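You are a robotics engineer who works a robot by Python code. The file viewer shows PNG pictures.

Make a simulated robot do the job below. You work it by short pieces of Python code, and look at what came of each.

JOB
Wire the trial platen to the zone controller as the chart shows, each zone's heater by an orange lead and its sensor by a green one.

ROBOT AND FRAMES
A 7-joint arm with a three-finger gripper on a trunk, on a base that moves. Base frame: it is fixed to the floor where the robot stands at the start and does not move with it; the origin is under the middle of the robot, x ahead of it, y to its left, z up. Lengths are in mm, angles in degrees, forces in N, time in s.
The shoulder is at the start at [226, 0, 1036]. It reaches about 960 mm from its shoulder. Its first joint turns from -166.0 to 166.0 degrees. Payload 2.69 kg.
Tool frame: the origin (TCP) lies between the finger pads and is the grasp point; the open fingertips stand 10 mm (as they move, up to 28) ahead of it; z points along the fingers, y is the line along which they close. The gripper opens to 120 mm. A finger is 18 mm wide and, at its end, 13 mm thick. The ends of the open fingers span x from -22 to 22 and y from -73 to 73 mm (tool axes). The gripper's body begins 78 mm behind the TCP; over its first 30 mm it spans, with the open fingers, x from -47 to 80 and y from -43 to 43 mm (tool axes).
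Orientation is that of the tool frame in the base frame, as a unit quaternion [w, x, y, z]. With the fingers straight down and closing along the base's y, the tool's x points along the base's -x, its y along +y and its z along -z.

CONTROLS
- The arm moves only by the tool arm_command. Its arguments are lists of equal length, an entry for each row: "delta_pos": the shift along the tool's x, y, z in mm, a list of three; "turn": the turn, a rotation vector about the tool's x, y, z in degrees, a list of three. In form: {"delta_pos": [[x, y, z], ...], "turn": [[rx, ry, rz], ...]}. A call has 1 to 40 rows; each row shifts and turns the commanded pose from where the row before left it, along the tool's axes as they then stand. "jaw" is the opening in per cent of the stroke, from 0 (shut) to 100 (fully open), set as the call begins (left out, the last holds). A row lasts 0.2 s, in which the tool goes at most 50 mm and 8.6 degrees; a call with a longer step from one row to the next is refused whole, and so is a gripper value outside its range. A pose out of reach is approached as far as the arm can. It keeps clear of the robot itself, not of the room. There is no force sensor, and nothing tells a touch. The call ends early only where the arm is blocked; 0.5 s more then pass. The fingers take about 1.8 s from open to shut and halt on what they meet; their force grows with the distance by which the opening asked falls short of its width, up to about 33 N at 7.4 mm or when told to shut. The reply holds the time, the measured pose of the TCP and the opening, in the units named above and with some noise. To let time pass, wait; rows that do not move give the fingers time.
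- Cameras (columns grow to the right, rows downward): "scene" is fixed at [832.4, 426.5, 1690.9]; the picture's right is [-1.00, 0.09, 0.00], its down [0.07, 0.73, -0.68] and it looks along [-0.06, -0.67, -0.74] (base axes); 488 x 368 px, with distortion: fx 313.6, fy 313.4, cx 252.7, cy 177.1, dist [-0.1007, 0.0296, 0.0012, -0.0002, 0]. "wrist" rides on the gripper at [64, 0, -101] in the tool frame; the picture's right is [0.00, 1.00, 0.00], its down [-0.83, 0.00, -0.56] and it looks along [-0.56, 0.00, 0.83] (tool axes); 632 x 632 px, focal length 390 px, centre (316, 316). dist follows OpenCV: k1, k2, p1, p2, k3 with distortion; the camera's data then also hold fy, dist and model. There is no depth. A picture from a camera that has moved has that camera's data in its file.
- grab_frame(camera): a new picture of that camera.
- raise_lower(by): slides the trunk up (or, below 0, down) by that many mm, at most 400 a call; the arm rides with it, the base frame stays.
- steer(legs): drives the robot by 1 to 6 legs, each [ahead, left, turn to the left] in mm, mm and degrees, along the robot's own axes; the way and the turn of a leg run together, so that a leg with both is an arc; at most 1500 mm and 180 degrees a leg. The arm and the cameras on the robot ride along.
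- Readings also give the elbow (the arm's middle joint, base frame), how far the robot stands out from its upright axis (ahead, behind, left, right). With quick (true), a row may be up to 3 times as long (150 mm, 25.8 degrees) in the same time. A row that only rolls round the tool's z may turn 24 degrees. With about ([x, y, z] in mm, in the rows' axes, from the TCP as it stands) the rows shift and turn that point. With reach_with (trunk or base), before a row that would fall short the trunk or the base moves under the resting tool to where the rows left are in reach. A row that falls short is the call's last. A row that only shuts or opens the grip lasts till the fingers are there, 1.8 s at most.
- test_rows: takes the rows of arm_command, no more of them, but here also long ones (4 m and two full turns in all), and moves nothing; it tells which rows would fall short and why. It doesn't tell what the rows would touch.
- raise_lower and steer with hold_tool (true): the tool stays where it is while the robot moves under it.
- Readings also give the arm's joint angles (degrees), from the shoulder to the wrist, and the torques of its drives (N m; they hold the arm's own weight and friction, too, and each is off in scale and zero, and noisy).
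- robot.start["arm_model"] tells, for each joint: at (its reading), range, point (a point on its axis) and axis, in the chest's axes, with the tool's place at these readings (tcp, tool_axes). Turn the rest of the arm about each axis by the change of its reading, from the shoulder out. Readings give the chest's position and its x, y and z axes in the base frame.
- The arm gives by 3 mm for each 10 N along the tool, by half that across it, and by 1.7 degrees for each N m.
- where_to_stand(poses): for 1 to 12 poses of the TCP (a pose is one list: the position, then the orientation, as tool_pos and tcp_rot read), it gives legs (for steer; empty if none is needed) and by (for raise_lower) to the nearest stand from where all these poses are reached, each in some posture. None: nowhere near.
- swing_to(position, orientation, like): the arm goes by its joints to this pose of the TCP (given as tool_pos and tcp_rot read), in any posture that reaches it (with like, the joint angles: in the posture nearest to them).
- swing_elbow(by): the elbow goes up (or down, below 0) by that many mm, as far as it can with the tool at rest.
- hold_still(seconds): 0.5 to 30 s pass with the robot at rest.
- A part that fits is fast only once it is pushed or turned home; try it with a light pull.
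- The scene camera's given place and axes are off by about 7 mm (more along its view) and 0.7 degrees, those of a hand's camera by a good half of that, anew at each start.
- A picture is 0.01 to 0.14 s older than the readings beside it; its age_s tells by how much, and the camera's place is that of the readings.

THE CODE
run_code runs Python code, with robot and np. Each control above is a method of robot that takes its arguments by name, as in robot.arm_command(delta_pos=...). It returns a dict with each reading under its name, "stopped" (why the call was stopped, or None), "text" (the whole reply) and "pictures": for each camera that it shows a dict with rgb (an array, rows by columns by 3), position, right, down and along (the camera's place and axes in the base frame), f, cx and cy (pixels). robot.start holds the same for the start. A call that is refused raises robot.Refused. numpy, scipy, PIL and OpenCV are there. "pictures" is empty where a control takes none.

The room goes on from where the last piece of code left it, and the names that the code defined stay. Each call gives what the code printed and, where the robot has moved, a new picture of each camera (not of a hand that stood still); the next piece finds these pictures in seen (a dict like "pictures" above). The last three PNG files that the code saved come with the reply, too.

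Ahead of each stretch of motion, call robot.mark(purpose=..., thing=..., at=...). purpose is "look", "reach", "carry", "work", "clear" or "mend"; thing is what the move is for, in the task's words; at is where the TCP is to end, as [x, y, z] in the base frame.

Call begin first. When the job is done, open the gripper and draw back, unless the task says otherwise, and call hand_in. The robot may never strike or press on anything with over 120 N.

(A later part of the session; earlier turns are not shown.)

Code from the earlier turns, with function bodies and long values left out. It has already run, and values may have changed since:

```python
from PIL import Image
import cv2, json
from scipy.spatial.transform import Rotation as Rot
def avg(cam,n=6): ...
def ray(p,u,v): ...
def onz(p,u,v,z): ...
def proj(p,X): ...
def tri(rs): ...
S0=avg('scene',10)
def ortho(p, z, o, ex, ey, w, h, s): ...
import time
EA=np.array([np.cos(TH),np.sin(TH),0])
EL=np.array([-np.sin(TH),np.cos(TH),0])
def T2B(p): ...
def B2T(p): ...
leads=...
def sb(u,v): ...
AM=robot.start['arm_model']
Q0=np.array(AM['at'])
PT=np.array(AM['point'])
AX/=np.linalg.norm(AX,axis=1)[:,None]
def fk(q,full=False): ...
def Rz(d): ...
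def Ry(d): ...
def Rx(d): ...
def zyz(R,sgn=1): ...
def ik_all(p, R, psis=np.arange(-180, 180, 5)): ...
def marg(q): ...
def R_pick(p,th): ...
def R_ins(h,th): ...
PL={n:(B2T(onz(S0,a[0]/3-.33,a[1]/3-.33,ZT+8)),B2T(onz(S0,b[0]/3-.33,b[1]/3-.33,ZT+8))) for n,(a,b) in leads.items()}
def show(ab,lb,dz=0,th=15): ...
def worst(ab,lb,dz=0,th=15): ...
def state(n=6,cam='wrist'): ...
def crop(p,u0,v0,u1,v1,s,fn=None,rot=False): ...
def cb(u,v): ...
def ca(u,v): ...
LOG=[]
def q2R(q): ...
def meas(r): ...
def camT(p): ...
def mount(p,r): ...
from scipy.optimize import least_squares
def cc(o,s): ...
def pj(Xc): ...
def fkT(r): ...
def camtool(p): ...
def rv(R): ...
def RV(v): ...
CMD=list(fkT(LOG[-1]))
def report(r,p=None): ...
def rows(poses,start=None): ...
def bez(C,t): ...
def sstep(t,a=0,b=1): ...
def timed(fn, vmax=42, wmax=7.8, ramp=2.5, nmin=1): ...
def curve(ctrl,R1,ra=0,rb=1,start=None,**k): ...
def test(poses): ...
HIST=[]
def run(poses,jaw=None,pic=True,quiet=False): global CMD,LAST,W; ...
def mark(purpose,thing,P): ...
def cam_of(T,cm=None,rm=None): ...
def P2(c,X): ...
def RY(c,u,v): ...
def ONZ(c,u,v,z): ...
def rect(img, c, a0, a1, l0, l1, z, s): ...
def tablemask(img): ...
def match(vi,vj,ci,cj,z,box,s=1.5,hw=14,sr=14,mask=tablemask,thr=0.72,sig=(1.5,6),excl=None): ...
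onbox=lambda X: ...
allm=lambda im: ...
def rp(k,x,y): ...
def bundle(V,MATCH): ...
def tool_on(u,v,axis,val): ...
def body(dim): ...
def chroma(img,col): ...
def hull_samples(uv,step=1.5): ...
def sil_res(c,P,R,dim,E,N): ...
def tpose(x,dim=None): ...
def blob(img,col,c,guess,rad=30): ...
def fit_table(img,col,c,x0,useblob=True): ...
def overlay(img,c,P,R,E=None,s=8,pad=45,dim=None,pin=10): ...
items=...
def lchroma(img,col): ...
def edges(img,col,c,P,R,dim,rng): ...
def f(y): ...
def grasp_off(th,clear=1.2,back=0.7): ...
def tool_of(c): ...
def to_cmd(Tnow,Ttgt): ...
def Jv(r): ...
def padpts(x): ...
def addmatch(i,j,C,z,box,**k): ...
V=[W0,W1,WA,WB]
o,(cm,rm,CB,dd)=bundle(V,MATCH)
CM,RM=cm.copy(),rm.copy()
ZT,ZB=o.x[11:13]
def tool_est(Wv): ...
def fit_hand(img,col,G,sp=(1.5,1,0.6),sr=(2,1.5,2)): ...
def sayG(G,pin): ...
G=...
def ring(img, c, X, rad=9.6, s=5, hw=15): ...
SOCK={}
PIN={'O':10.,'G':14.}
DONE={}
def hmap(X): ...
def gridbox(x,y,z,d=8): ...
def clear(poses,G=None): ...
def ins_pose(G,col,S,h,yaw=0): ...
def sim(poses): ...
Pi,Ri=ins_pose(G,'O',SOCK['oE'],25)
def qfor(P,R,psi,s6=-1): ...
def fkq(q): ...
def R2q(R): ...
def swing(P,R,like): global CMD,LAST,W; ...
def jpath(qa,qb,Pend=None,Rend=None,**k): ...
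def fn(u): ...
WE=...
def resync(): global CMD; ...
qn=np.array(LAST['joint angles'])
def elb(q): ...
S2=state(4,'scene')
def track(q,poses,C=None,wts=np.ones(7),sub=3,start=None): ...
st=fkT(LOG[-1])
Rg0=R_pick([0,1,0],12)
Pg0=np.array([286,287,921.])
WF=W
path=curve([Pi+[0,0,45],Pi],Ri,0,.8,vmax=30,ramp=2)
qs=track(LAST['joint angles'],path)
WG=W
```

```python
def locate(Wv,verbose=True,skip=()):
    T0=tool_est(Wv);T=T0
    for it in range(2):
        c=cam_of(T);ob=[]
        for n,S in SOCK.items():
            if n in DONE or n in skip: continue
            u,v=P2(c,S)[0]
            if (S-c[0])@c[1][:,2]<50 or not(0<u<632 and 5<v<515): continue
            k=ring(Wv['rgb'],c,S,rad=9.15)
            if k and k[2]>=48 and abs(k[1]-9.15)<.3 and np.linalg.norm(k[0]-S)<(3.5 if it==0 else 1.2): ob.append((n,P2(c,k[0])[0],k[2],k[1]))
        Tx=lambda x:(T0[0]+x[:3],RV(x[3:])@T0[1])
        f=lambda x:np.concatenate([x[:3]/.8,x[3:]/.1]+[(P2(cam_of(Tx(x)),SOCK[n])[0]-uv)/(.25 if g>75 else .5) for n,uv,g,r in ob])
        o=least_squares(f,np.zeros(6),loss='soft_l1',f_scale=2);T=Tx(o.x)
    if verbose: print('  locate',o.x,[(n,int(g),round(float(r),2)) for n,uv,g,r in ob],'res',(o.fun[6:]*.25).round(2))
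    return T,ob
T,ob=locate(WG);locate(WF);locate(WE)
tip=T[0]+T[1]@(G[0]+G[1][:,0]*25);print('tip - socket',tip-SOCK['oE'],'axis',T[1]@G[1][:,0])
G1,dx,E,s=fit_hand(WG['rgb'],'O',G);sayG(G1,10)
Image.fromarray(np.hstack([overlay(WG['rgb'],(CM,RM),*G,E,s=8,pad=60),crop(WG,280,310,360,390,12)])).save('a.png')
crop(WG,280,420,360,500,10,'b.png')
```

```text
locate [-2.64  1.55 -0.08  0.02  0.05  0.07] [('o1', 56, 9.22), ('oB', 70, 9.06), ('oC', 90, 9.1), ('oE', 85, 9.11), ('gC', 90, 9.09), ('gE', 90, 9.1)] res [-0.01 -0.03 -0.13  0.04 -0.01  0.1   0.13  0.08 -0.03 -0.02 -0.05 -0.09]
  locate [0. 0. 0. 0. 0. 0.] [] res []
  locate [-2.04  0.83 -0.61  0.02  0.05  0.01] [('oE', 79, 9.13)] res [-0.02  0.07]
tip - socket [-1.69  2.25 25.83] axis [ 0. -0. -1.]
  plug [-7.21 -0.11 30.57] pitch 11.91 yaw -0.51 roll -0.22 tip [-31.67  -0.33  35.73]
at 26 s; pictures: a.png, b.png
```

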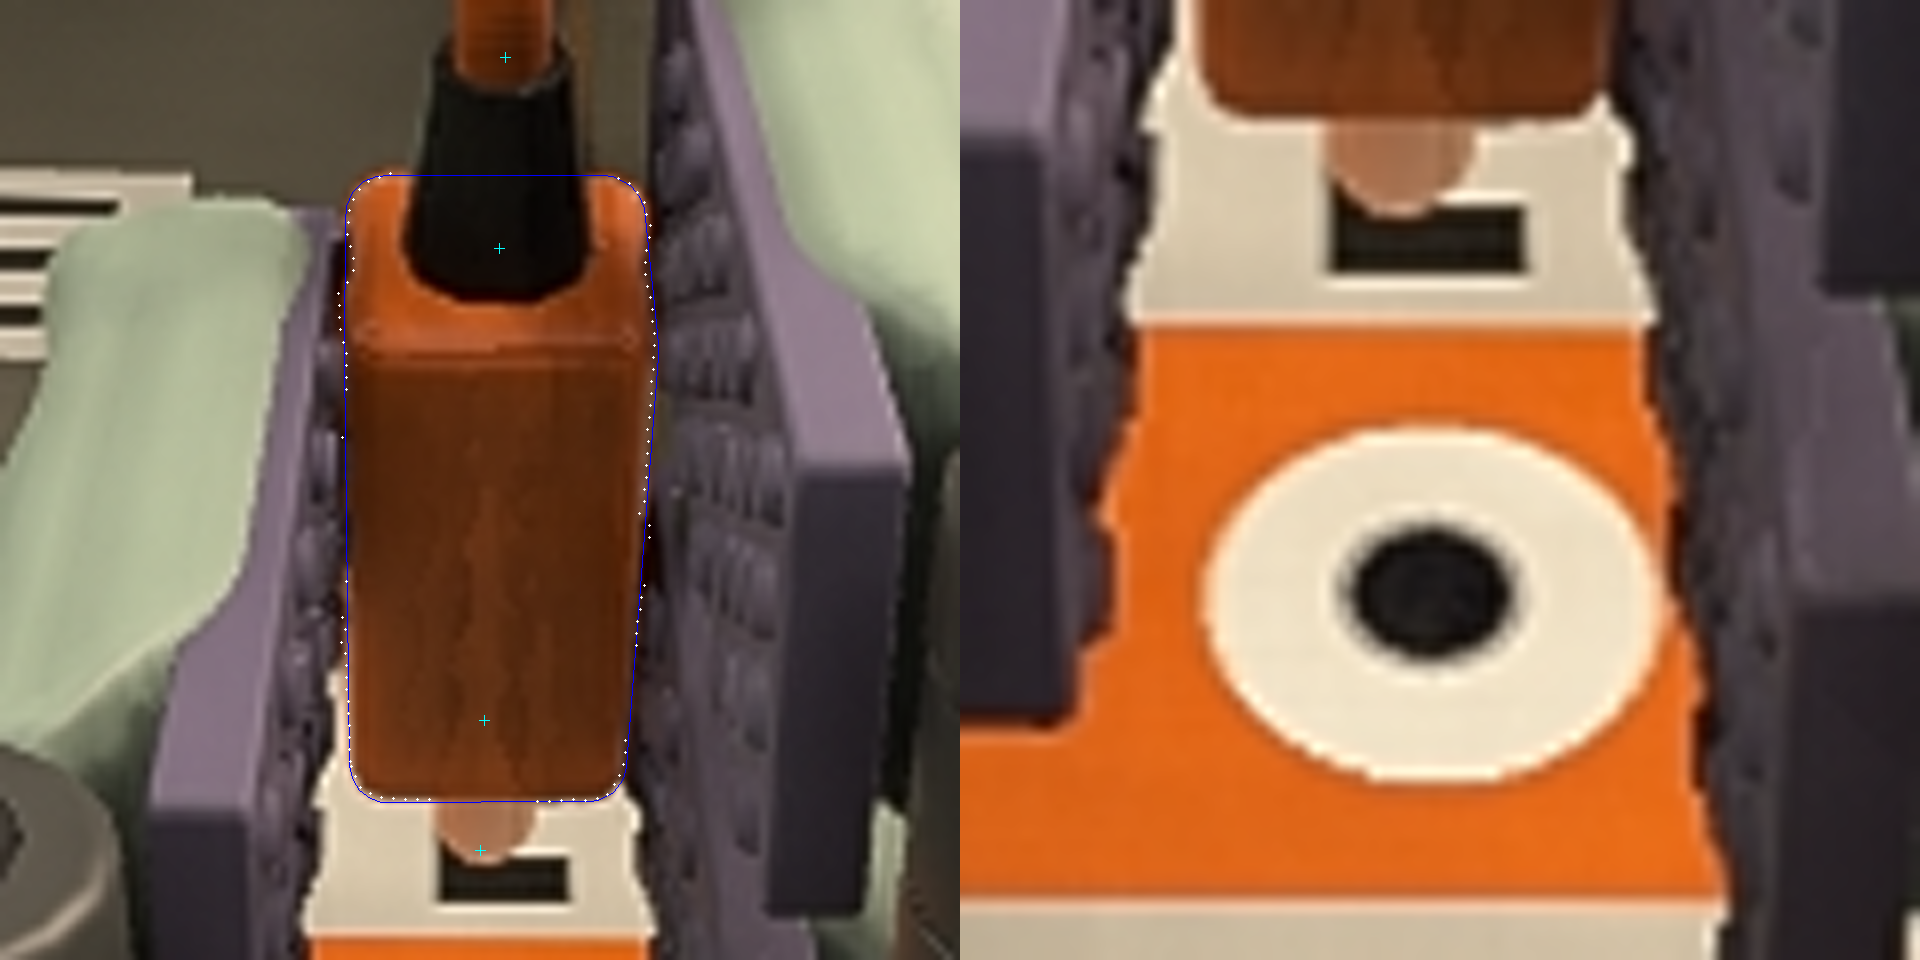

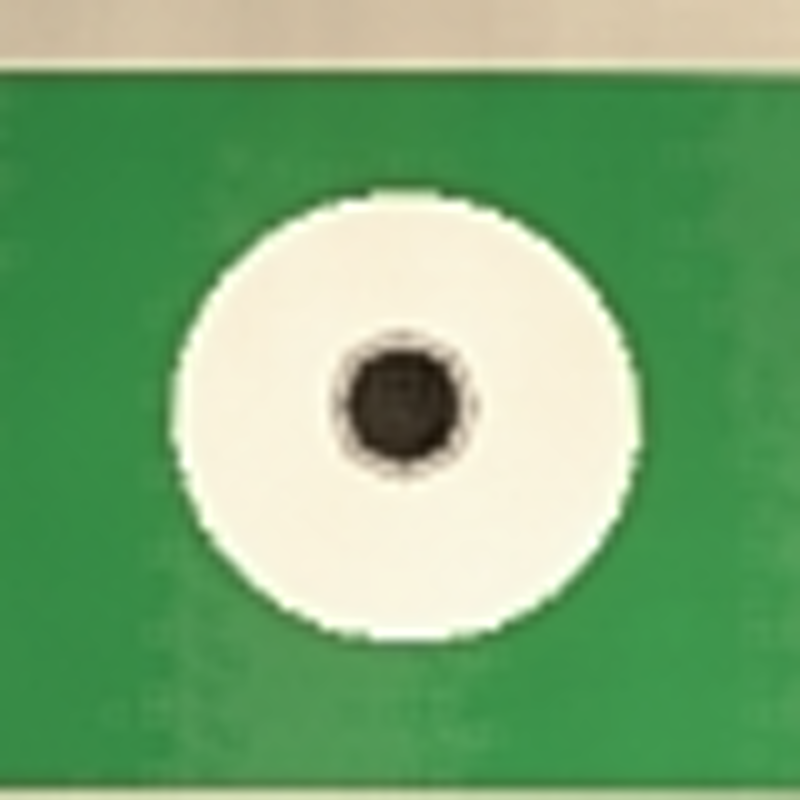

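```python
def tipof(T,G,col): return T[0]+T[1]@(G[0]+G[1][:,0]*(15+PIN[col]))
Pc,Rc=to_cmd(T,ins_pose(G,'O',SOCK['oE'],2.5))
mark('carry','orange lead',Pc)
run(curve([Pc+[0,0,8],Pc],Rc,vmax=12,ramp=1.5));WH=W
T,ob=locate(W);print('tip - socket',tipof(T,G,'O')-SOCK['oE'],LAST['joint torques'])
crop(W,270,220,370,360,8,'a.png')
```

```text
t 26.6 stop None w 14.3 cmd [411.5   47.95 918.48] q [-71.8, 83.6, 97.2, 120.4, -4.0, -49.4, 95.7] chestz 1035.8
   pos [ 0.39 -0.47 -0.28] [ 0.02 -0.1   0.11] | fk [ 1.19 -1.93  0.18] [-0.01 -0.1  -0.02] | cam [-2.16 -0.78  1.2 ] [-0.32 -0.11  0.11]
  locate [-2.49  1.63 -0.92 -0.    0.05  0.03] [('oC', 90, 9.12), ('oD', 72, 9.12), ('gC', 79, 9.07), ('gD', 52, 8.97), ('gE', 90, 9.09)] res [ 0.05  0.09  0.09  0.08 -0.14 -0.02  0.26  0.02 -0.09 -0.04]
tip - socket [-0.28 -2.12  1.06] [0.28, 14.03, -11.83, 1.79, 1.26, 0.28, -0.01]
at 27 s; pictures: scene, wrist, a.png
```

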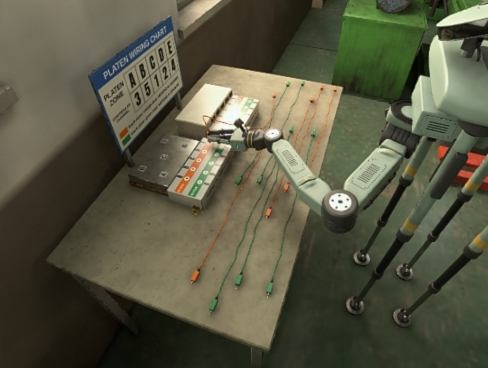

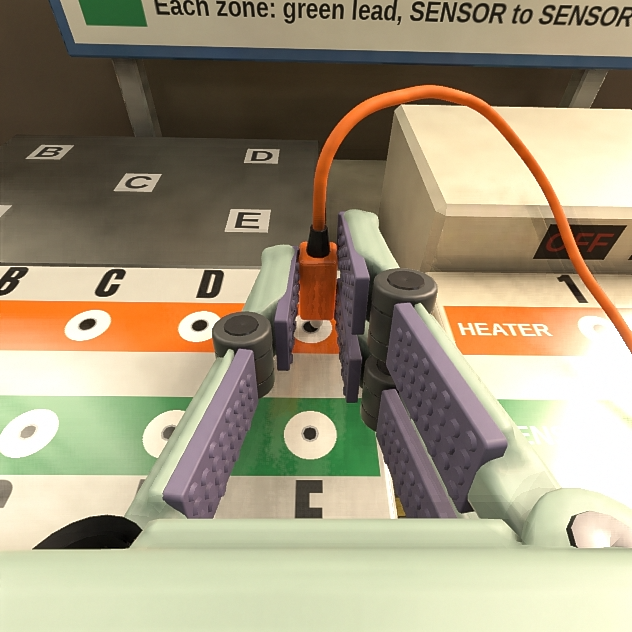

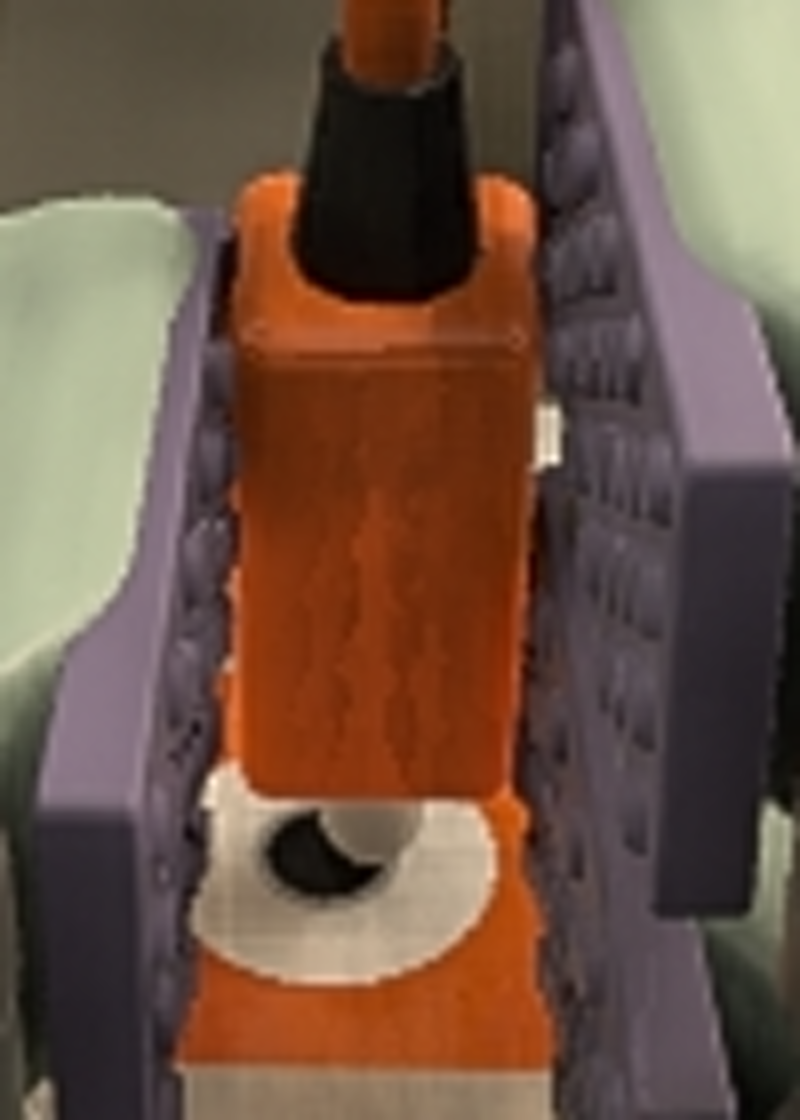

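```python
mark('carry','orange lead',CMD[0]+[0.3,1.8,0])
run([(CMD[0]+[0.3,1.8,0],CMD[1])])
T,ob=locate(W);print('tip - socket',tipof(T,G,'O')-SOCK['oE'],LAST['joint torques'],LAST['chest position'])
for h in HIST[-4:]: print(B2T(h[0]['chest position']),h[0]['chest axes'])
crop(W,270,220,370,360,8,'a.png')
```

```text
t 27.2 stop None w 14.3 cmd [411.8   49.75 918.48] q [-72.0, 83.7, 97.1, 120.1, -4.2, -49.0, 95.7] chestz 1035.8
   pos [ 1.18  0.43 -0.38] [ 0.02 -0.18 -0.07] | fk [ 2.02 -0.36  0.87] [-0.12 -0.1   0.11] | cam [-0.34  1.43  1.33] [-0.21 -0.06  0.11]
  locate [-2.76  0.49 -1.2  -0.01  0.06  0.02] [('oC', 90, 9.12), ('oD', 64, 9.1), ('oE', 50, 9.08), ('gC', 82, 9.1), ('gE', 90, 9.1)] res [-0.    0.1   0.13  0.09  0.07  0.12 -0.07 -0.03 -0.03 -0.07]
tip - socket [0.74 0.07 1.23] [0.08, 14.14, -11.72, 1.51, 1.26, 0.41, -0.02] [194.6, -258.4, 1035.8]
[-323.56  -31.52 1036.2 ] [[0.9094, -0.4159, 0.0], [0.4159, 0.9094, 0.0], [0.0, 0.0, 1.0]]
[-323.51  -31.38 1035.8 ] [[0.9094, -0.4159, -0.0001], [0.4159, 0.9094, 0.0], [0.0001, 0.0, 1.0]]
[-323.51  -31.38 1035.8 ] [[0.9094, -0.4159, 0.0], [0.4159, 0.9094, 0.0], [0.0001, 0.0, 1.0]]
[-323.51  -31.38 1035.8 ] [[0.9094, -0.4159, 0.0], [0.4159, 0.9094, -0.0001], [0.0001, 0.0, 1.0]]
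at 27 s; pictures: scene, wrist, a.png
```

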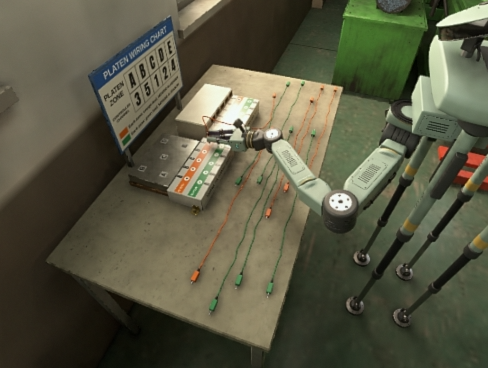

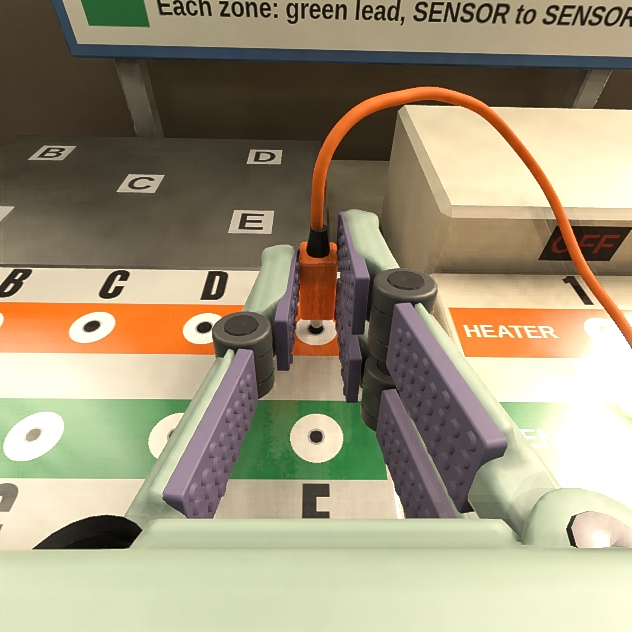

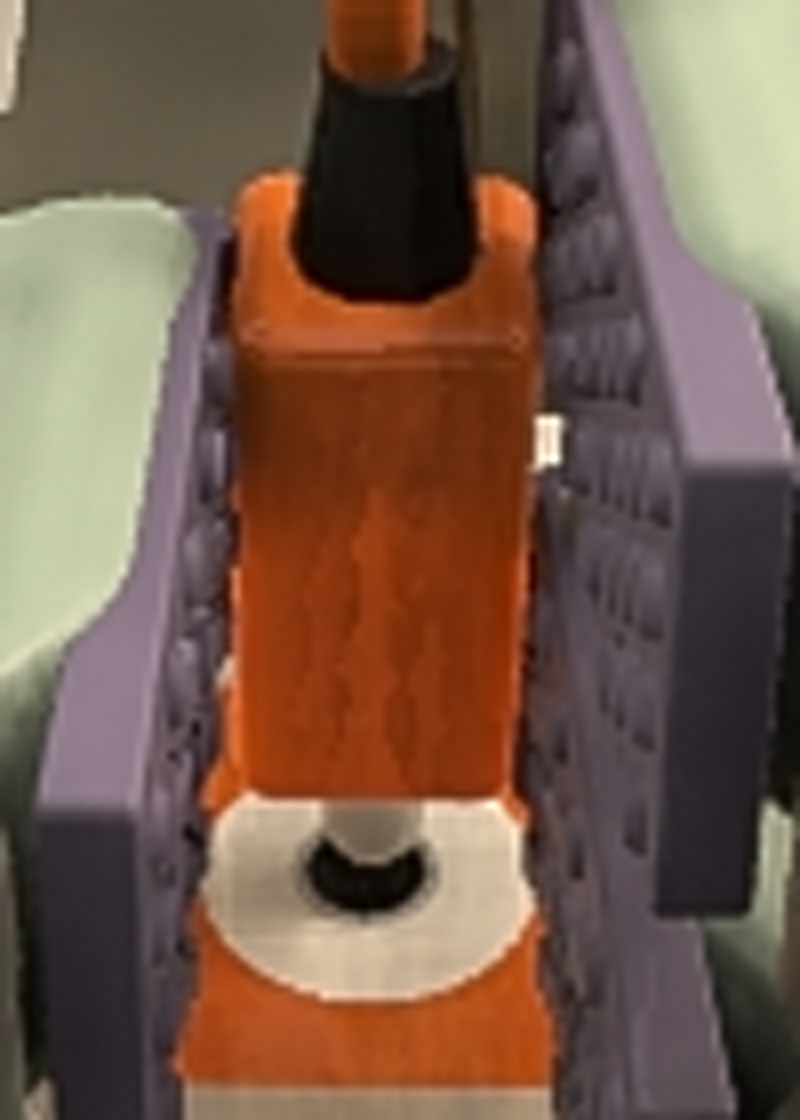

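```python
tau0=np.mean([HIST[-1][0]['joint torques'],HIST[-2][0]['joint torques']],0)
def force(r,tau0):
    p,R,ps,ax=fk(np.array(r['joint angles']),True);pt=p+R@[-20,0,33];J=np.cross(ax,pt-ps)/1000
    w=np.array([1/.3,1/.3,1/.25,1/.25,1/.12,1/.12,1/.1])
    return -np.linalg.lstsq(J*w[:,None],(np.array(r['joint torques'])-tau0)*w,rcond=None)[0]
def status(S,col):
    global G1
    T,ob=locate(W,False);G1,dx,E,s=fit_hand(W['rgb'],col,G)
    print('  tip-socket',tipof(T,G,col)-S,len(ob),'F',force(LAST,tau0),'tau',LAST['joint torques'],'slip',dx);return T
P0=CMD[0].copy();mark('work','orange lead',P0+[-.6,0,-12])
run([(P0+[-.6,0,-dz],CMD[1]) for dz in (2,5,8,10.5,12)])
T=status(SOCK['oE'],'O')
crop(W,270,220,370,360,8,'a.png')
```

```text
t 28.5 stop None w 14.3 cmd [411.2   49.75 906.48] q [-72.2, 82.1, 97.9, 120.0, -1.5, -48.8, 95.4] chestz 1035.0
   pos [-0.62 -0.34  4.62] [ 0.06 -1.09 -0.05] | fk [ 0.48 -0.12  5.16] [ 0.07 -0.95  0.03] | cam [-0.39 -0.08  6.86] [-0.19 -0.95  0.09]
  tip-socket [ 0.19  0.4  -5.06] 5 F [ 1.35 -0.22  9.33] tau [-0.41, 10.8, -6.01, 1.0, -0.5, 0.12, -0.08] slip [-0.04  0.08  0.05  1.66  0.07  0.38]
at 29 s; pictures: scene, wrist, a.png
```

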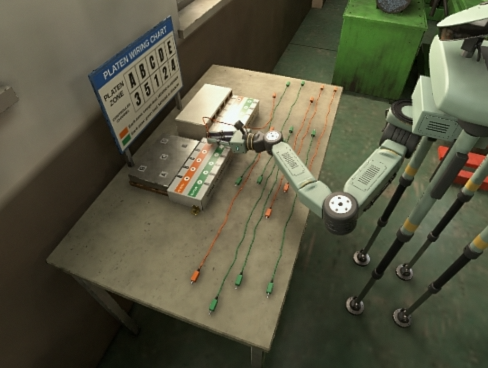

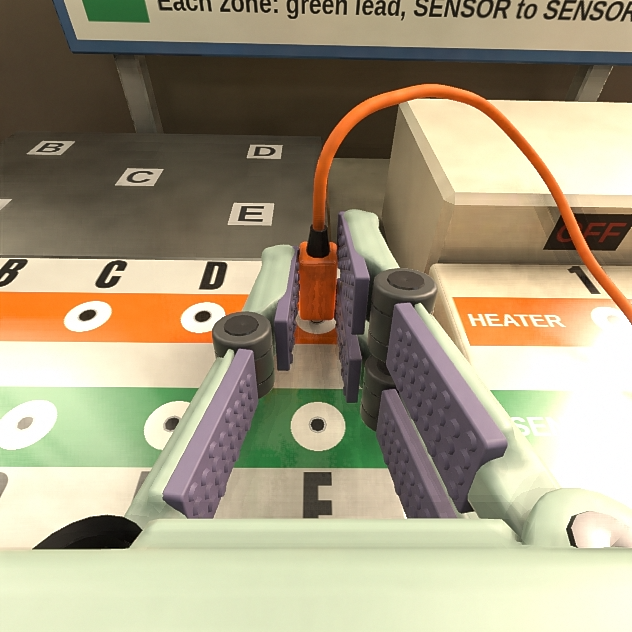

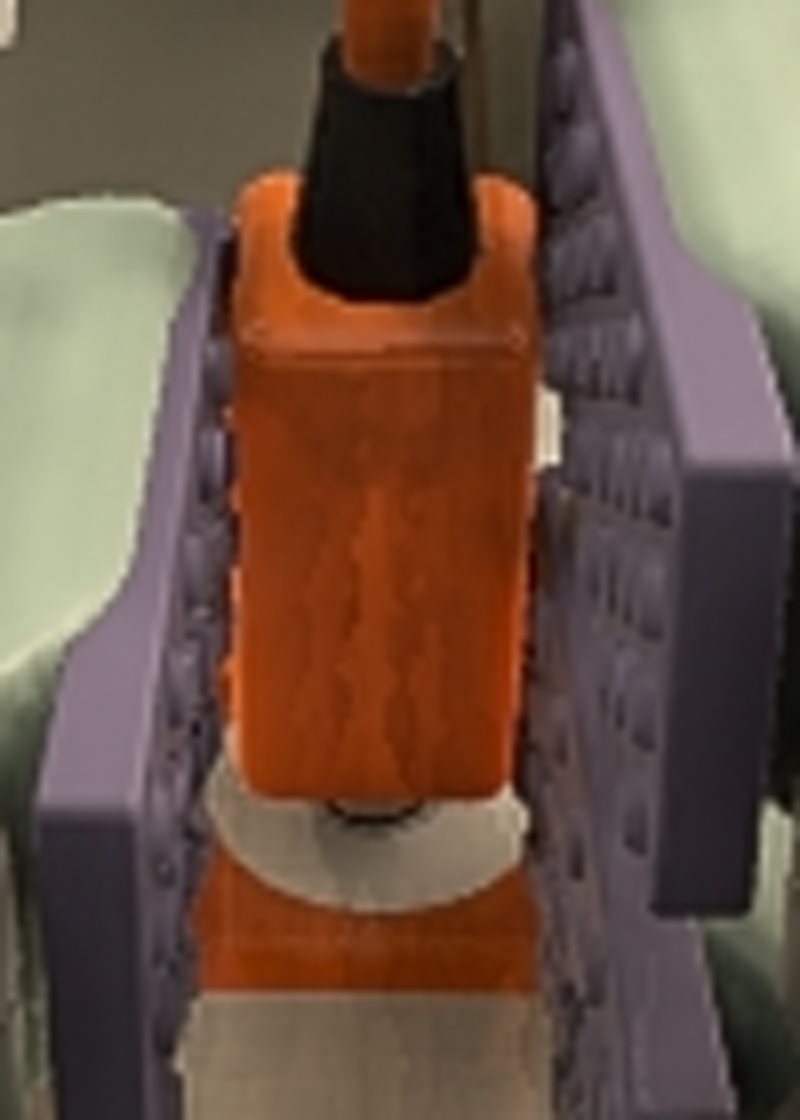

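```python
def about_tip(P,R,w,G,col):
    t=G[0]+G[1][:,0]*(15+PIN[col]-5);R2=RV(w)@R;return P+R@t-R2@t,R2
P0,R0=CMD;mark('work','orange lead',P0+[0,0,-7])
run([about_tip(P0+[0,0,-7*u],R0,[0,1.0*u,0],G,'O') for u in (.35,.7,1)])
T=status(SOCK['oE'],'O')
crop(W,270,220,370,360,8,'a.png')
```

```text
t 29.6 stop None w 14.3 cmd [411.78  49.75 899.96] q [-72.0, 82.7, 98.3, 119.7, -2.6, -48.7, 95.7] chestz 1035.0
   pos [-0.19 -0.64  7.94] [ 0.32 -0.95  0.06] | fk [0.45 0.36 6.81] [ 0.37 -0.92 -0.03] | cam [-0.6   0.03  9.  ] [ 0.03 -0.97  0.  ]
  tip-socket [  0.05   0.39 -10.1 ] 5 F [ 3.93 -0.53 11.27] tau [-0.58, 10.17, -4.39, 1.41, -0.92, -0.15, 0.03] slip [-0.38  0.09  0.49  1.75  0.65  0.34]
at 30 s; pictures: scene, wrist, a.png
```

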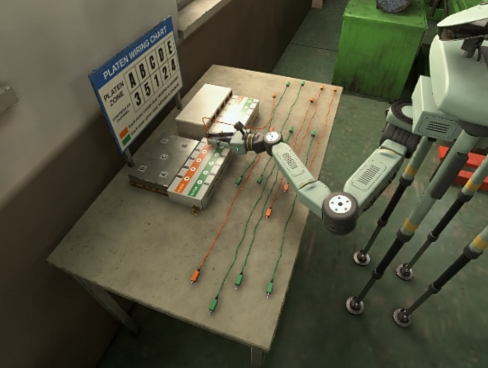

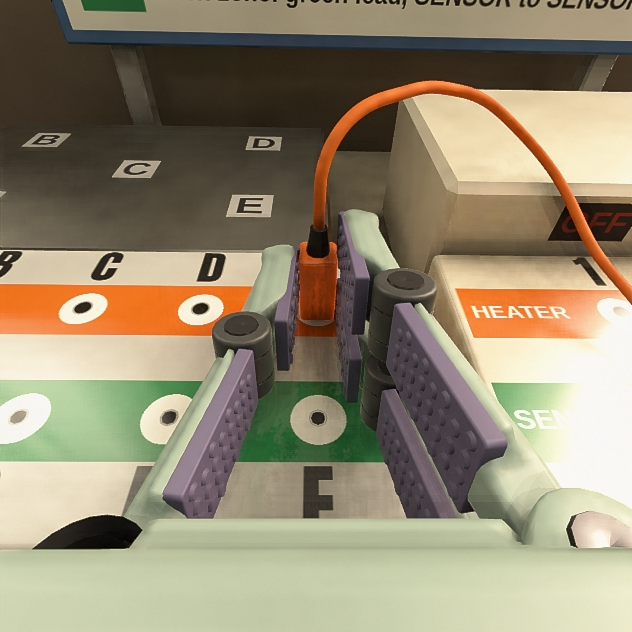

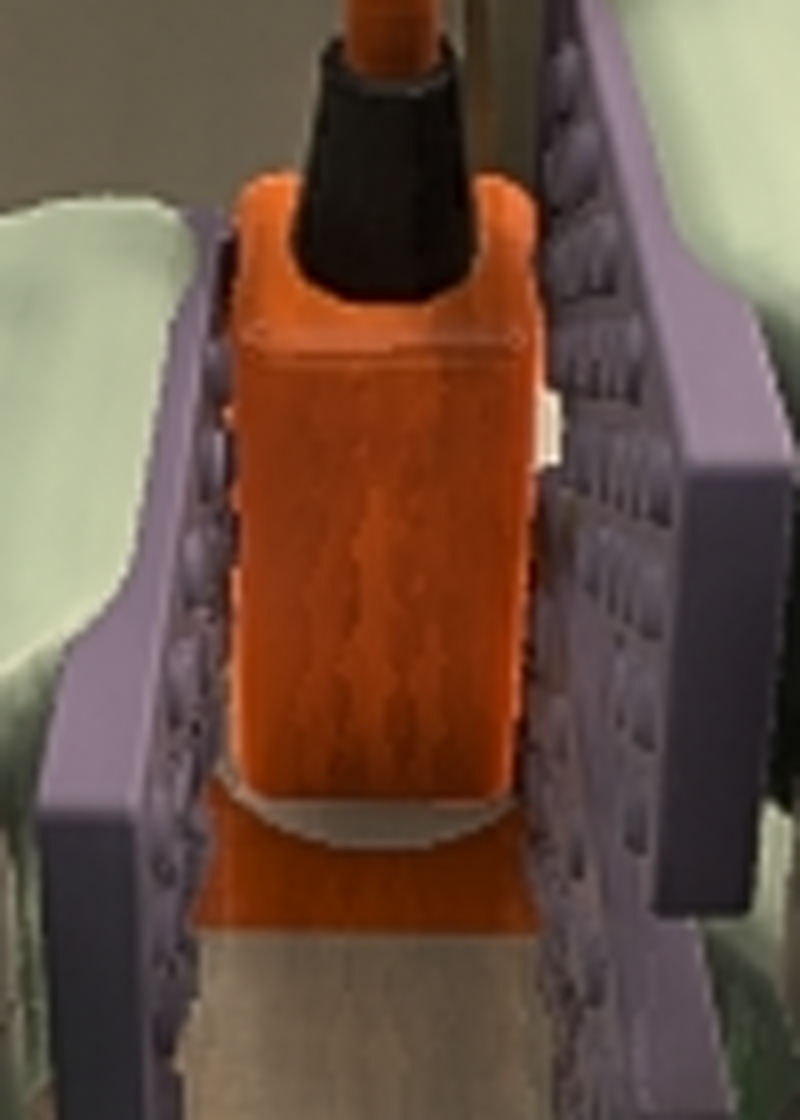

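```python
mark('work','orange lead',T[0])
run([(CMD[0]+[0,0,-2.5],CMD[1])]);T=status(SOCK['oE'],'O')
Pz=P0.copy();Pz[2]=918.48-1.23-10.1+2.5
run([((CMD[0]+Pz)/2,R0),(Pz,R0)]);T=status(SOCK['oE'],'O')
crop(W,270,220,370,360,8,'a.png')
```

```text
t 29.9 stop None w 14.3 cmd [411.78  49.75 897.46] q [-72.0, 82.2, 98.3, 119.7, -1.8, -48.6, 95.5] chestz 1035.1
   pos [-0.45 -0.54 10.24] [ 0.25 -1.38  0.09] | fk [ 0.17 -0.7   9.91] [ 0.2  -1.41 -0.12] | cam [-0.08  0.44 11.06] [ 0.02 -1.41 -0.04]
  tip-socket [ 0.15  0.39 -9.85] 5 F [ 1.3  -0.03 17.07] tau [-0.34, 9.19, -1.15, 0.38, -2.0, 0.04, -0.19] slip [-0.4   0.05  0.48  1.43  0.76  0.21]
t 30.6 stop None w 14.3 cmd [411.2   49.75 909.65] q [-72.1, 82.9, 98.1, 119.9, -3.0, -48.7, 95.6] chestz 1032.9
   pos [ 0.44 -0.51 -1.65] [ 0.2   0.19 -0.01] | fk [ 1.48  0.86 -3.97] [ 0.09  0.19 -0.05] | cam [-0.34  0.3  -0.24] [-0.22  0.2   0.01]
  tip-socket [-0.01  0.36 -9.93] 5 F [ 0.18 -0.08 -2.97] tau [0.16, 14.08, -13.74, 1.95, 1.89, 0.3, -0.01] slip [-0.4   0.1   0.5   1.91  0.68  0.39]
at 31 s; pictures: scene, wrist, a.png
```

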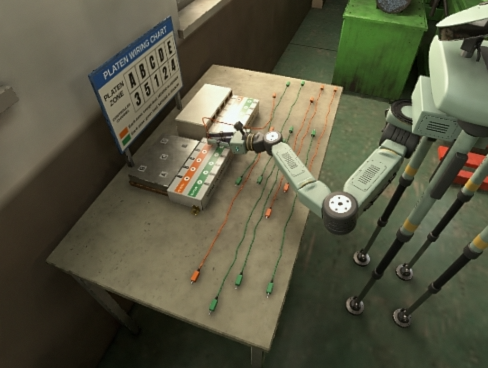

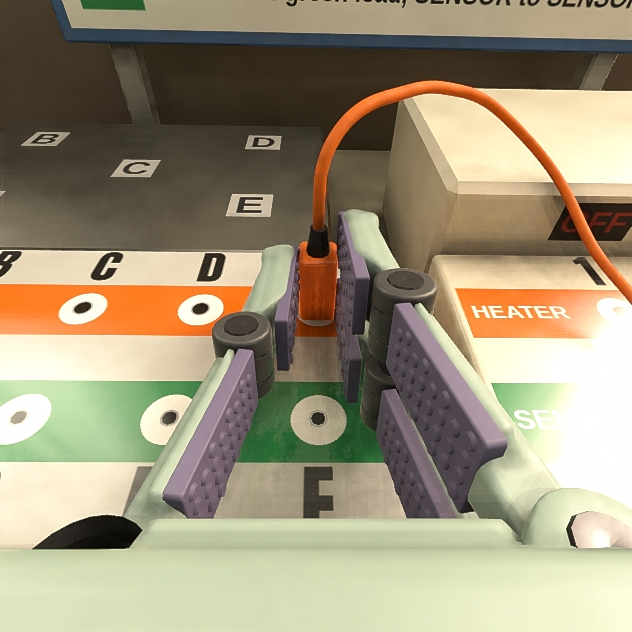

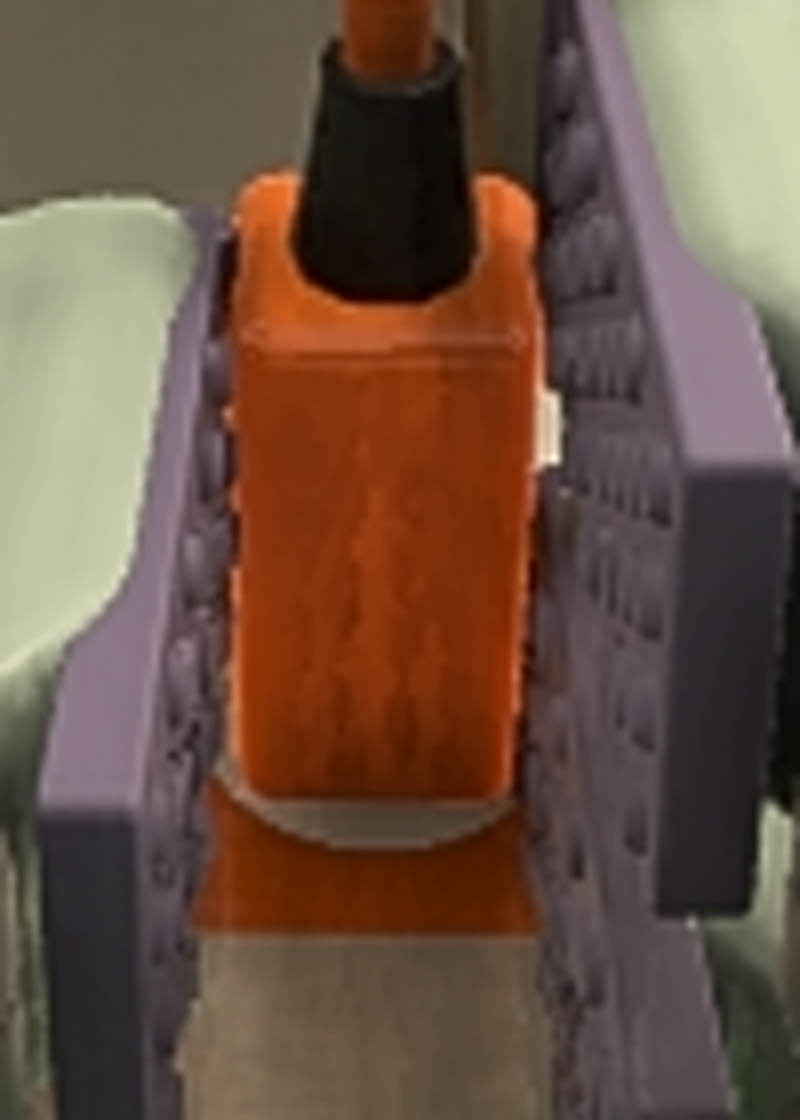

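```python
def release(name,col):
    P,R=CMD;end=P+[-55,0,28];mark('clear',THING[col],end)
    run([(P+[0,0,-1.5],R)],jaw=18,pic=False,quiet=True)
    run(curve([P+[-30,0,0],end],R,vmax=30,ramp=1.5));DONE[name]=col
THING={'O':'orange lead','G':'green lead'}
release('oE','O')
# scene camera refit
known={'O1':[(289.05,302.0),None],'O5':[(45.56,121.1),None],'O4':[(107.9,127.3),None],'O3':[(135.2,254.4),None]}
ob3=[];ob2=[]
for (k,col,x),nm in zip(items,['O1L','O5L','O4L','O3L','G5R','G4R','G3R','G2L','O1L','O2L','G5L','G4L']):
    xx=fit_table(V[k]['rgb'],col,CB[k],np.array(x,float)+[2,5,0])[0];a=leads[nm[:2]][nm[2]=='R'];ob3.append(tpose(xx)[0]);ob2.append((a[0]/3-.33,a[1]/3-.33));print(nm,xx)
for n,uv in dict(oA=(701,1071),oB=(737,1014),oC=(773,961),oD=(807,909),gA=(778,1092),gB=(813,1034),gC=(847,979),o5=(1015,596),g5=(1078,607),g4=(1056,646)).items():
    ob3.append(SOCK[n]);ob2.append(sb(*uv))
ob3=np.array([T2B(p) for p in ob3])
def scam(x):
    p=dict(S0);Rr=RV(x[3:]);p['position']=S0['position']+x[:3]
    for k in('right','down','along'): p[k]=Rr@S0[k]
    return p
o=least_squares(lambda x:np.r_[(proj(scam(x),ob3)-ob2).ravel()/.4,x[:3]/8,x[3:]/.7],np.zeros(6),loss='soft_l1');print(o.x,(o.fun[:-6]*.4).round(1));SC=scam(o.x)
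for n,(a,b) in leads.items():
    PL[n]=tuple(B2T(onz(SC,k[0]/3-.33,k[1]/3-.33,ZT+7)) for k in(a,b));print(n,*PL[n])
def top(z=None,fn='a.png',box=(-20,520,-680,680),s=1.15,pts=()):
    p=dict(SC);p['rgb']=state(5,'scene')['rgb'];z=ZT+6 if z is None else z
    im=ortho(p,z,T2B([box[1],box[3],0]),-EL,-EA,box[3]-box[2],box[1]-box[0],s).copy()
    for a in range(0,box[1],100): cv2.putText(im,str(a),(2,int((box[1]-a)*s)+4),0,.45,(255,255,0));cv2.line(im,(32,int((box[1]-a)*s)),(45,int((box[1]-a)*s)),(255,255,0))
    for l in range(-600,601,100):
        cv2.putText(im,str(l),(int((box[3]-l)*s)-14,im.shape[0]-4),0,.45,(255,255,0))
        for a in range(0,box[1],100): cv2.drawMarker(im,(int((box[3]-l)*s),int((box[1]-a)*s)),(255,255,0),cv2.MARKER_CROSS,5,1)
    for q in pts: cv2.circle(im,(int((box[3]-q[1])*s),int((box[1]-q[0])*s)),14,(0,255,255),1)
    Image.fromarray(im).save(fn);return p
Sn=top()
```

```text
t 32.6 stop None w 21.1 cmd [356.2   49.75 937.65] q [-78.9, 85.2, 96.1, 130.9, -6.8, -52.8, 97.0] chestz 1035.0
   pos [-0.09 -0.43 -0.75] [ 0.08  0.25 -0.25] | fk [-0.59 -0.68 -0.9 ] [ 0.03  0.36 -0.06] | cam [-1.61 -0.18  0.88] [-0.22  0.33 -0.05]
O1L [289.06 302.02  92.29]
O5L [ 44.47 119.82  90.17]
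O4L [107.1  125.88  90.61]
O3L [134.69 253.24  89.53]
G5R [  76.66 -208.55  -86.42]
G4R [ 173.12 -189.77  -89.8 ]
G3R [ 185.22 -111.41  -88.83]
G2L [209.29 120.61  89.57]
O1L [289.5  301.7   93.46]
O2L [267.86 539.76  88.96]
G5L [ 52.53 500.8   94.61]
G4L [144.05 507.44  89.09]
[-2.84  0.61 -9.2   0.02 -0.57  0.01] [ 0.3  0.6 -0.   0.   0.2  0.3 -0.3  0.2  0.2 -0.2 -0.5  1.8  0.3 -0.5 -0.2  0.2  0.2  0.5  0.  -0.  -0.2 -0.4  0.   0.1 -0.  -0.2  0.2 -0.1  0.  -0.1 -0.1
  0.1  0.  -0.3  0.1 -0.2  0.  -0.1 -0.   0.  -0.2  0.1 -0.2 -0.5]
O1 [291.17 299.97 825.53] [ 317.62 -409.6   825.53]
G1 [280.14 152.48 825.53] [ 280.72 -556.15  825.53]
O2 [267.87 539.76 825.53] [ 252.08 -170.73  825.53]
G2 [208.71 119.56 825.53] [ 211.28 -590.8   825.53]
G3 [183.95 600.26 825.53] [ 185.57 -108.06  825.53]
G4 [144.3  507.15 825.53] [ 174.24 -202.09  825.53]
O3 [133.94 252.11 825.53] [ 135.66 -454.12  825.53]
O4 [108.34 124.81 825.53] [ 108.48 -582.5   825.53]
G5 [ 51.66 501.79 825.53] [  77.06 -206.9   825.53]
O5 [ 44.41 119.71 825.53] [  41.79 -593.06  825.53]
at 33 s; pictures: scene, wrist, a.png
```

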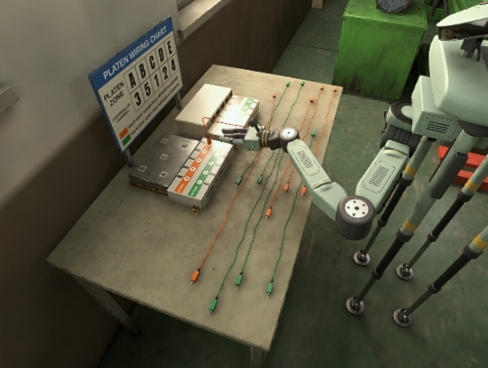

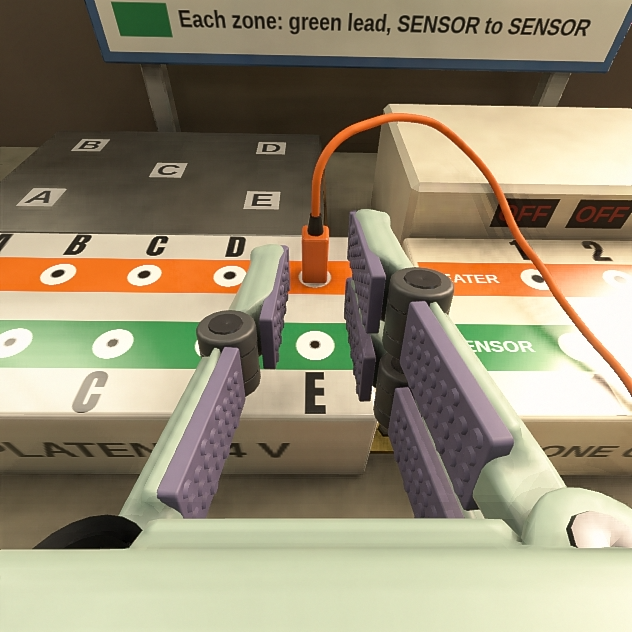

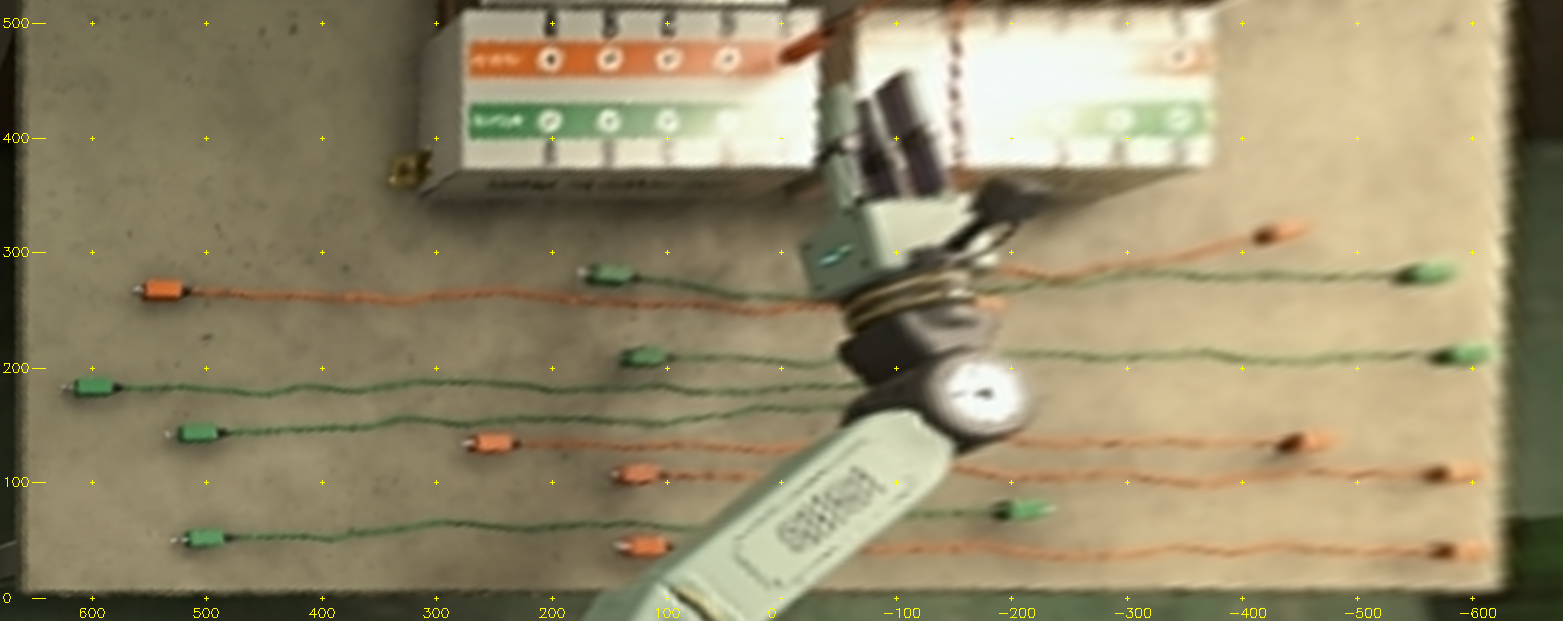

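```python
CHEST=np.mean([B2T(h[0]['chest position']) for h in HIST],0);print(CHEST)
def armclear(q):
    p,R,ps,ax=fk(q,True);E=ps[3]+CHEST;Wr=ps[5]+CHEST;S=ps[1]+CHEST
    X=np.vstack([E+(Wr-E)*u for u in np.linspace(0,1,9)]+[E+(S-E)*u for u in (.25,.5)])
    da=np.clip(-X[:,0],0,None);dz=X[:,2]-np.maximum(hmap(X),ZT+14)
    return (np.hypot(da,np.clip(dz,0,None))-68).min()
def check(poses,G=None,q0=None,start=None,pr=True):
    qs=track(LAST['joint angles'] if q0 is None else q0,poses,C=CHEST,start=start);c=clear(poses,G);ac=min(armclear(q) for q in qs);mg=min(marg(q) for q in qs)
    if pr: print('rows',len(poses),'hand',c,'arm %.0f margin %.0f minq6 %.0f maxstep %.0f'%(ac,mg,abs(qs[:,5]).min(),abs(np.diff(qs,axis=0)).max() if len(qs)>1 else 0),'end',qs[-1].round(),'elbz %.0f'%(fk(qs[-1],True)[2][3][2]+CHEST[2]))
    return qs,ac,mg
GOFF=np.array([-7.35,0,29.7])
def pick_pose(x,h=0):
    Pp,Rp=tpose(x);R=R_pick(Rp[:,0],12);return Pp-R@GOFF+[0,0,h],R
def reach_path(x,lift=110,h=55,ra=.05,rb=.92):
    P,R=pick_pose(x,h);P0=CMD[0]
    return curve([P0+[-60,0,lift],P+[0,0,lift+20],P],R,ra,rb,wmax=8.2,ramp=2.2)
xg=[317,-433,-78]
path=reach_path(xg,lift=130);qs,ac,mg=check(path);print(test(path))
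# look ahead: back to socket 4
P1,R1=pick_pose(xg);q1=track(qs[-1],[(P1,R1)],C=CHEST,start=path[-1])[-1]
Pi,Ri=ins_pose(G,'O',SOCK['o4'],8)
p2=curve([P1+[0,0,150],Pi+[-60,0,120],Pi],Ri,.06,.9,start=(P1,R1),wmax=8.2,ramp=2.2);check(p2,G,q1,(P1,R1));
```

```text
[-324.6   -30.57 1035.74]
rows 20 hand [39, 63, 85, 102, 122, 129, 137, 138, 141, 139, 137, 133, 164, 160, 155, 142, 123, 93, 67, 57] arm 92 margin -4 minq6 53 maxstep 12 end [   5.   80.   56.   68.  -69. -105.   13.] elbz 992
every row is in reach
rows 20 hand [8, 36, 68, 84, 95, 103, 110, 116, 121, 90, 87, 77, 75, 68, 67, 64, 57, 36, 12, 4] arm 65 margin 2 minq6 79 maxstep 8 end [-29. 101. 107. 114. -13. -79.  71.] elbz 1096
at 33 s; pictures: scene, wrist
```

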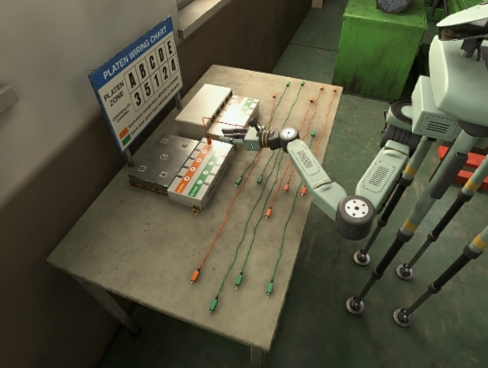

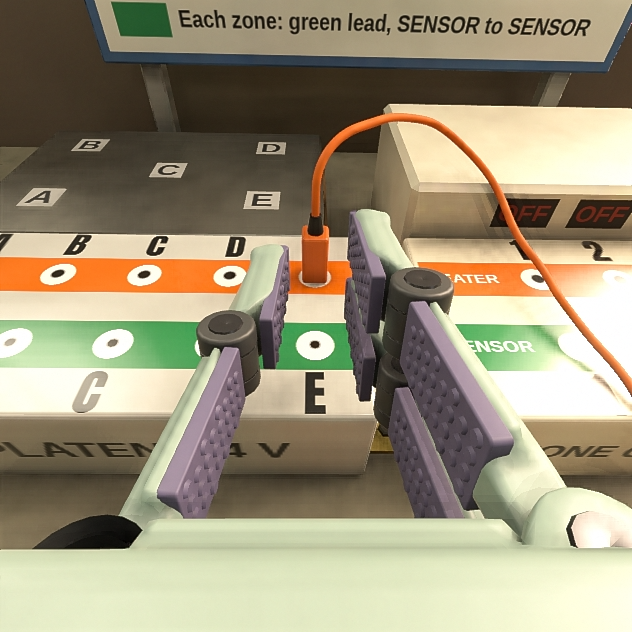

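```python
import itertools
def fkfast(q):
    R=np.eye(3);t=np.zeros(3);ps=[];ax=[]
    for i in range(7):
        ps.append(R@PT[i]+t);ax.append(R@AX[i]);a=np.radians(q[i]-Q0[i]);Ri=np.eye(3)+np.sin(a)*KK[i]+(1-np.cos(a))*KK2[i]
        t=t+R@(PT[i]-Ri@PT[i]);R=R@Ri
    return R@TCP0+t,R@TAX,np.array(ps),np.array(ax)
KK=[np.array([[0,-a[2],a[1]],[a[2],0,-a[0]],[-a[1],a[0],0]]) for a in AX];KK2=[k@k for k in KK];TCP0=np.array(AM['tcp']);TAX=Rot.from_matrix(np.array(AM['tool_axes']).T).as_matrix()
def fk(q,full=False):
    o=fkfast(q);return o if full else o[:2]
def gpath(c1,c2,T1,ra,rb,bend=(0,0,0),start=None,**k):
    P0,R0=start or CMD;w=rv(R0.T@T1[1])
    def fn(u):
        s=sstep(u,ra,rb);return bez([P0,P0+c1,T1[0]+c2,T1[0]],u),RV(np.array(bend)*4*s*(1-s))@R0@RV(w*s)
    return timed(fn,**{**dict(wmax=8.2,ramp=2.2),**k})
res=[]
for lift,l2,(ra,rb) in itertools.product((60,100),(40,80),((0,.75),(.05,.92),(.2,1))):
    p=gpath([-70,0,lift],[0,0,l2],pick_pose(xg,55),ra,rb);qs,ac,mg=check(p,pr=False);print(lift,l2,ra,rb,len(p),min(clear(p)[2:]),round(ac),round(mg),qs[-1].round())
```

```text
60 40 0 0.75 21 47 80 -4 [   6.   79.   54.   68.  -67. -106.   14.]
60 40 0.05 0.92 19 57 68 -7 [   9.   75.   46.   68.  -59. -110.   16.]
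60 40 0.2 1 20 57 47 -10 [  13.   71.   36.   68.  -49. -115.   20.]
60 80 0 0.75 21 49 89 -4 [   5.   79.   55.   68.  -68. -105.   13.]
60 80 0.05 0.92 19 57 70 -7 [   8.   76.   48.   68.  -60. -109.   16.]
60 80 0.2 1 21 57 50 -10 [  13.   72.   38.   68.  -50. -114.   19.]
100 40 0 0.75 21 57 94 -3 [   5.   81.   57.   68.  -70. -104.   13.]
100 40 0.05 0.92 19 57 76 -6 [   7.   77.   50.   68.  -62. -108.   15.]
100 40 0.2 1 21 57 54 -9 [  12.   73.   40.   68.  -52. -113.   18.]
100 80 0 0.75 21 57 95 -3 [   4.   81.   58.   68.  -71. -103.   13.]
100 80 0.05 0.92 20 57 79 -6 [   7.   77.   51.   68.  -64. -107.   15.]
100 80 0.2 1 21 57 57 -9 [  11.   73.   41.   68.  -54. -112.   18.]
at 33 s; pictures: none, as the robot has not moved
```

```python
from scipy.optimize import minimize
def track(q,poses,C=None,wts=None,sub=2,start=None):
    q=np.array(q,float);C=CHEST;out=[];Pa,Ra=start or CMD
    for P,R in poses:
        w=rv(R@Ra.T);n=max(sub,int(np.linalg.norm(w)/4.5)+1,int(np.linalg.norm(P-Pa)/25)+1)
        for k in range(1,n+1):
            Pt=Pa+(P-Pa)*k/n;Rt=RV(w*k/n)@Ra
            p,Rr,ps,ax=fkfast(q);J=np.vstack([np.cross(ax,p-ps).T/300,ax.T]);M=Rt@Rr.T;e=np.r_[(Pt-C-p)/300,.5*np.array([M[2,1]-M[1,2],M[0,2]-M[2,0],M[1,0]-M[0,1]])]
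            q=q+np.degrees(J.T@np.linalg.solve(J@J.T+1e-4*np.eye(6),e))
        out.append(q);Pa,Ra=P,R
    return np.array(out)
def coarse(c1,c2,T1,ra,rb,bend,start,n=14):
    P0,R0=start;w=rv(R0.T@T1[1]);o=[]
    for u in np.arange(1,n+1)/n:
        s=sstep(u,ra,rb);o.append((bez([P0,P0+c1,T1[0]+c2,T1[0]],u),RV(np.array(bend)*4*s*(1-s))@R0@RV(w*s)))
    return o
def plan(T1,c1,c2,G=None,start=None,q0=None,need=45,ra=(0,.3),rb=(.7,1),after=None):
    start=start or tuple(CMD);q0=np.array(LAST['joint angles']) if q0 is None else q0
    def un(x): return (np.array(c1,float)+[0,0,max(x[5],-20)],np.array(c2,float)+[0,0,max(x[6],-20)],T1,float(np.clip(x[3]/200,*ra)),float(np.clip(1-x[4]/200,*rb)),x[:3])
    def cost(x):
        p=coarse(*un(x),start);qs=track(q0,p+(after or []),start=start,sub=1)
        L=sum(max(np.linalg.norm(b[0]-a[0])/42,np.linalg.norm(rv(a[1].T@b[1]))/8.2) for a,b in zip([start]+p,p))
        c=np.array(clear(p,G));d=np.array([min(np.linalg.norm(P-start[0]),np.linalg.norm(P-T1[0])) for P,R in p]);req=np.minimum(need,d*.6)
        mg=np.array([marg(q) for q in qs]);ac=min(armclear(q) for q in qs[::2])
        return L+.5*max(0,14-mg.min())+1.5*max(0,5-mg.min())+.1*max(0,75-ac)+.15*np.clip(req-c,0,None).max()+.3*max(0,25-abs(qs[:,5]).min())+.06*max(0,25-mg[-1])+.004*np.abs(x[:3]).sum()
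    x0=np.array([0,0,0,12,16,0,0.]);sx=np.vstack([x0]+[x0+np.eye(7)[i]*s for i,s in enumerate([15,15,-15,20,20,30,30])])
    o=minimize(cost,x0,method='Nelder-Mead',options=dict(initial_simplex=sx,maxfev=140,xatol=2,fatol=.05))
    a=un(o.x);p=gpath(*a,start=start);print('plan',o.x.round(),round(o.fun,1));qs,ac,mg=check(p,G,q0,start)
    return p,qs,ac,mg
t0=time.time();path,qs,ac,mg=plan(pick_pose(xg,55),[-70,0,80],[0,0,70],after=[pick_pose(xg)]);print(time.time()-t0,test(path))
```

```text
plan [ -4.  11. -11.  -0.  -1.  22. -10.] 18.0
rows 19 hand [38, 55, 77, 94, 102, 106, 105, 101, 99, 92, 85, 120, 116, 112, 104, 94, 81, 66, 57] arm 95 margin 11 minq6 53 maxstep 12 end [  0.  90.  73.  68. -85. -94.  11.] elbz 1045
5.977758884429932 every row is in reach
at 33 s; pictures: scene, wrist
```

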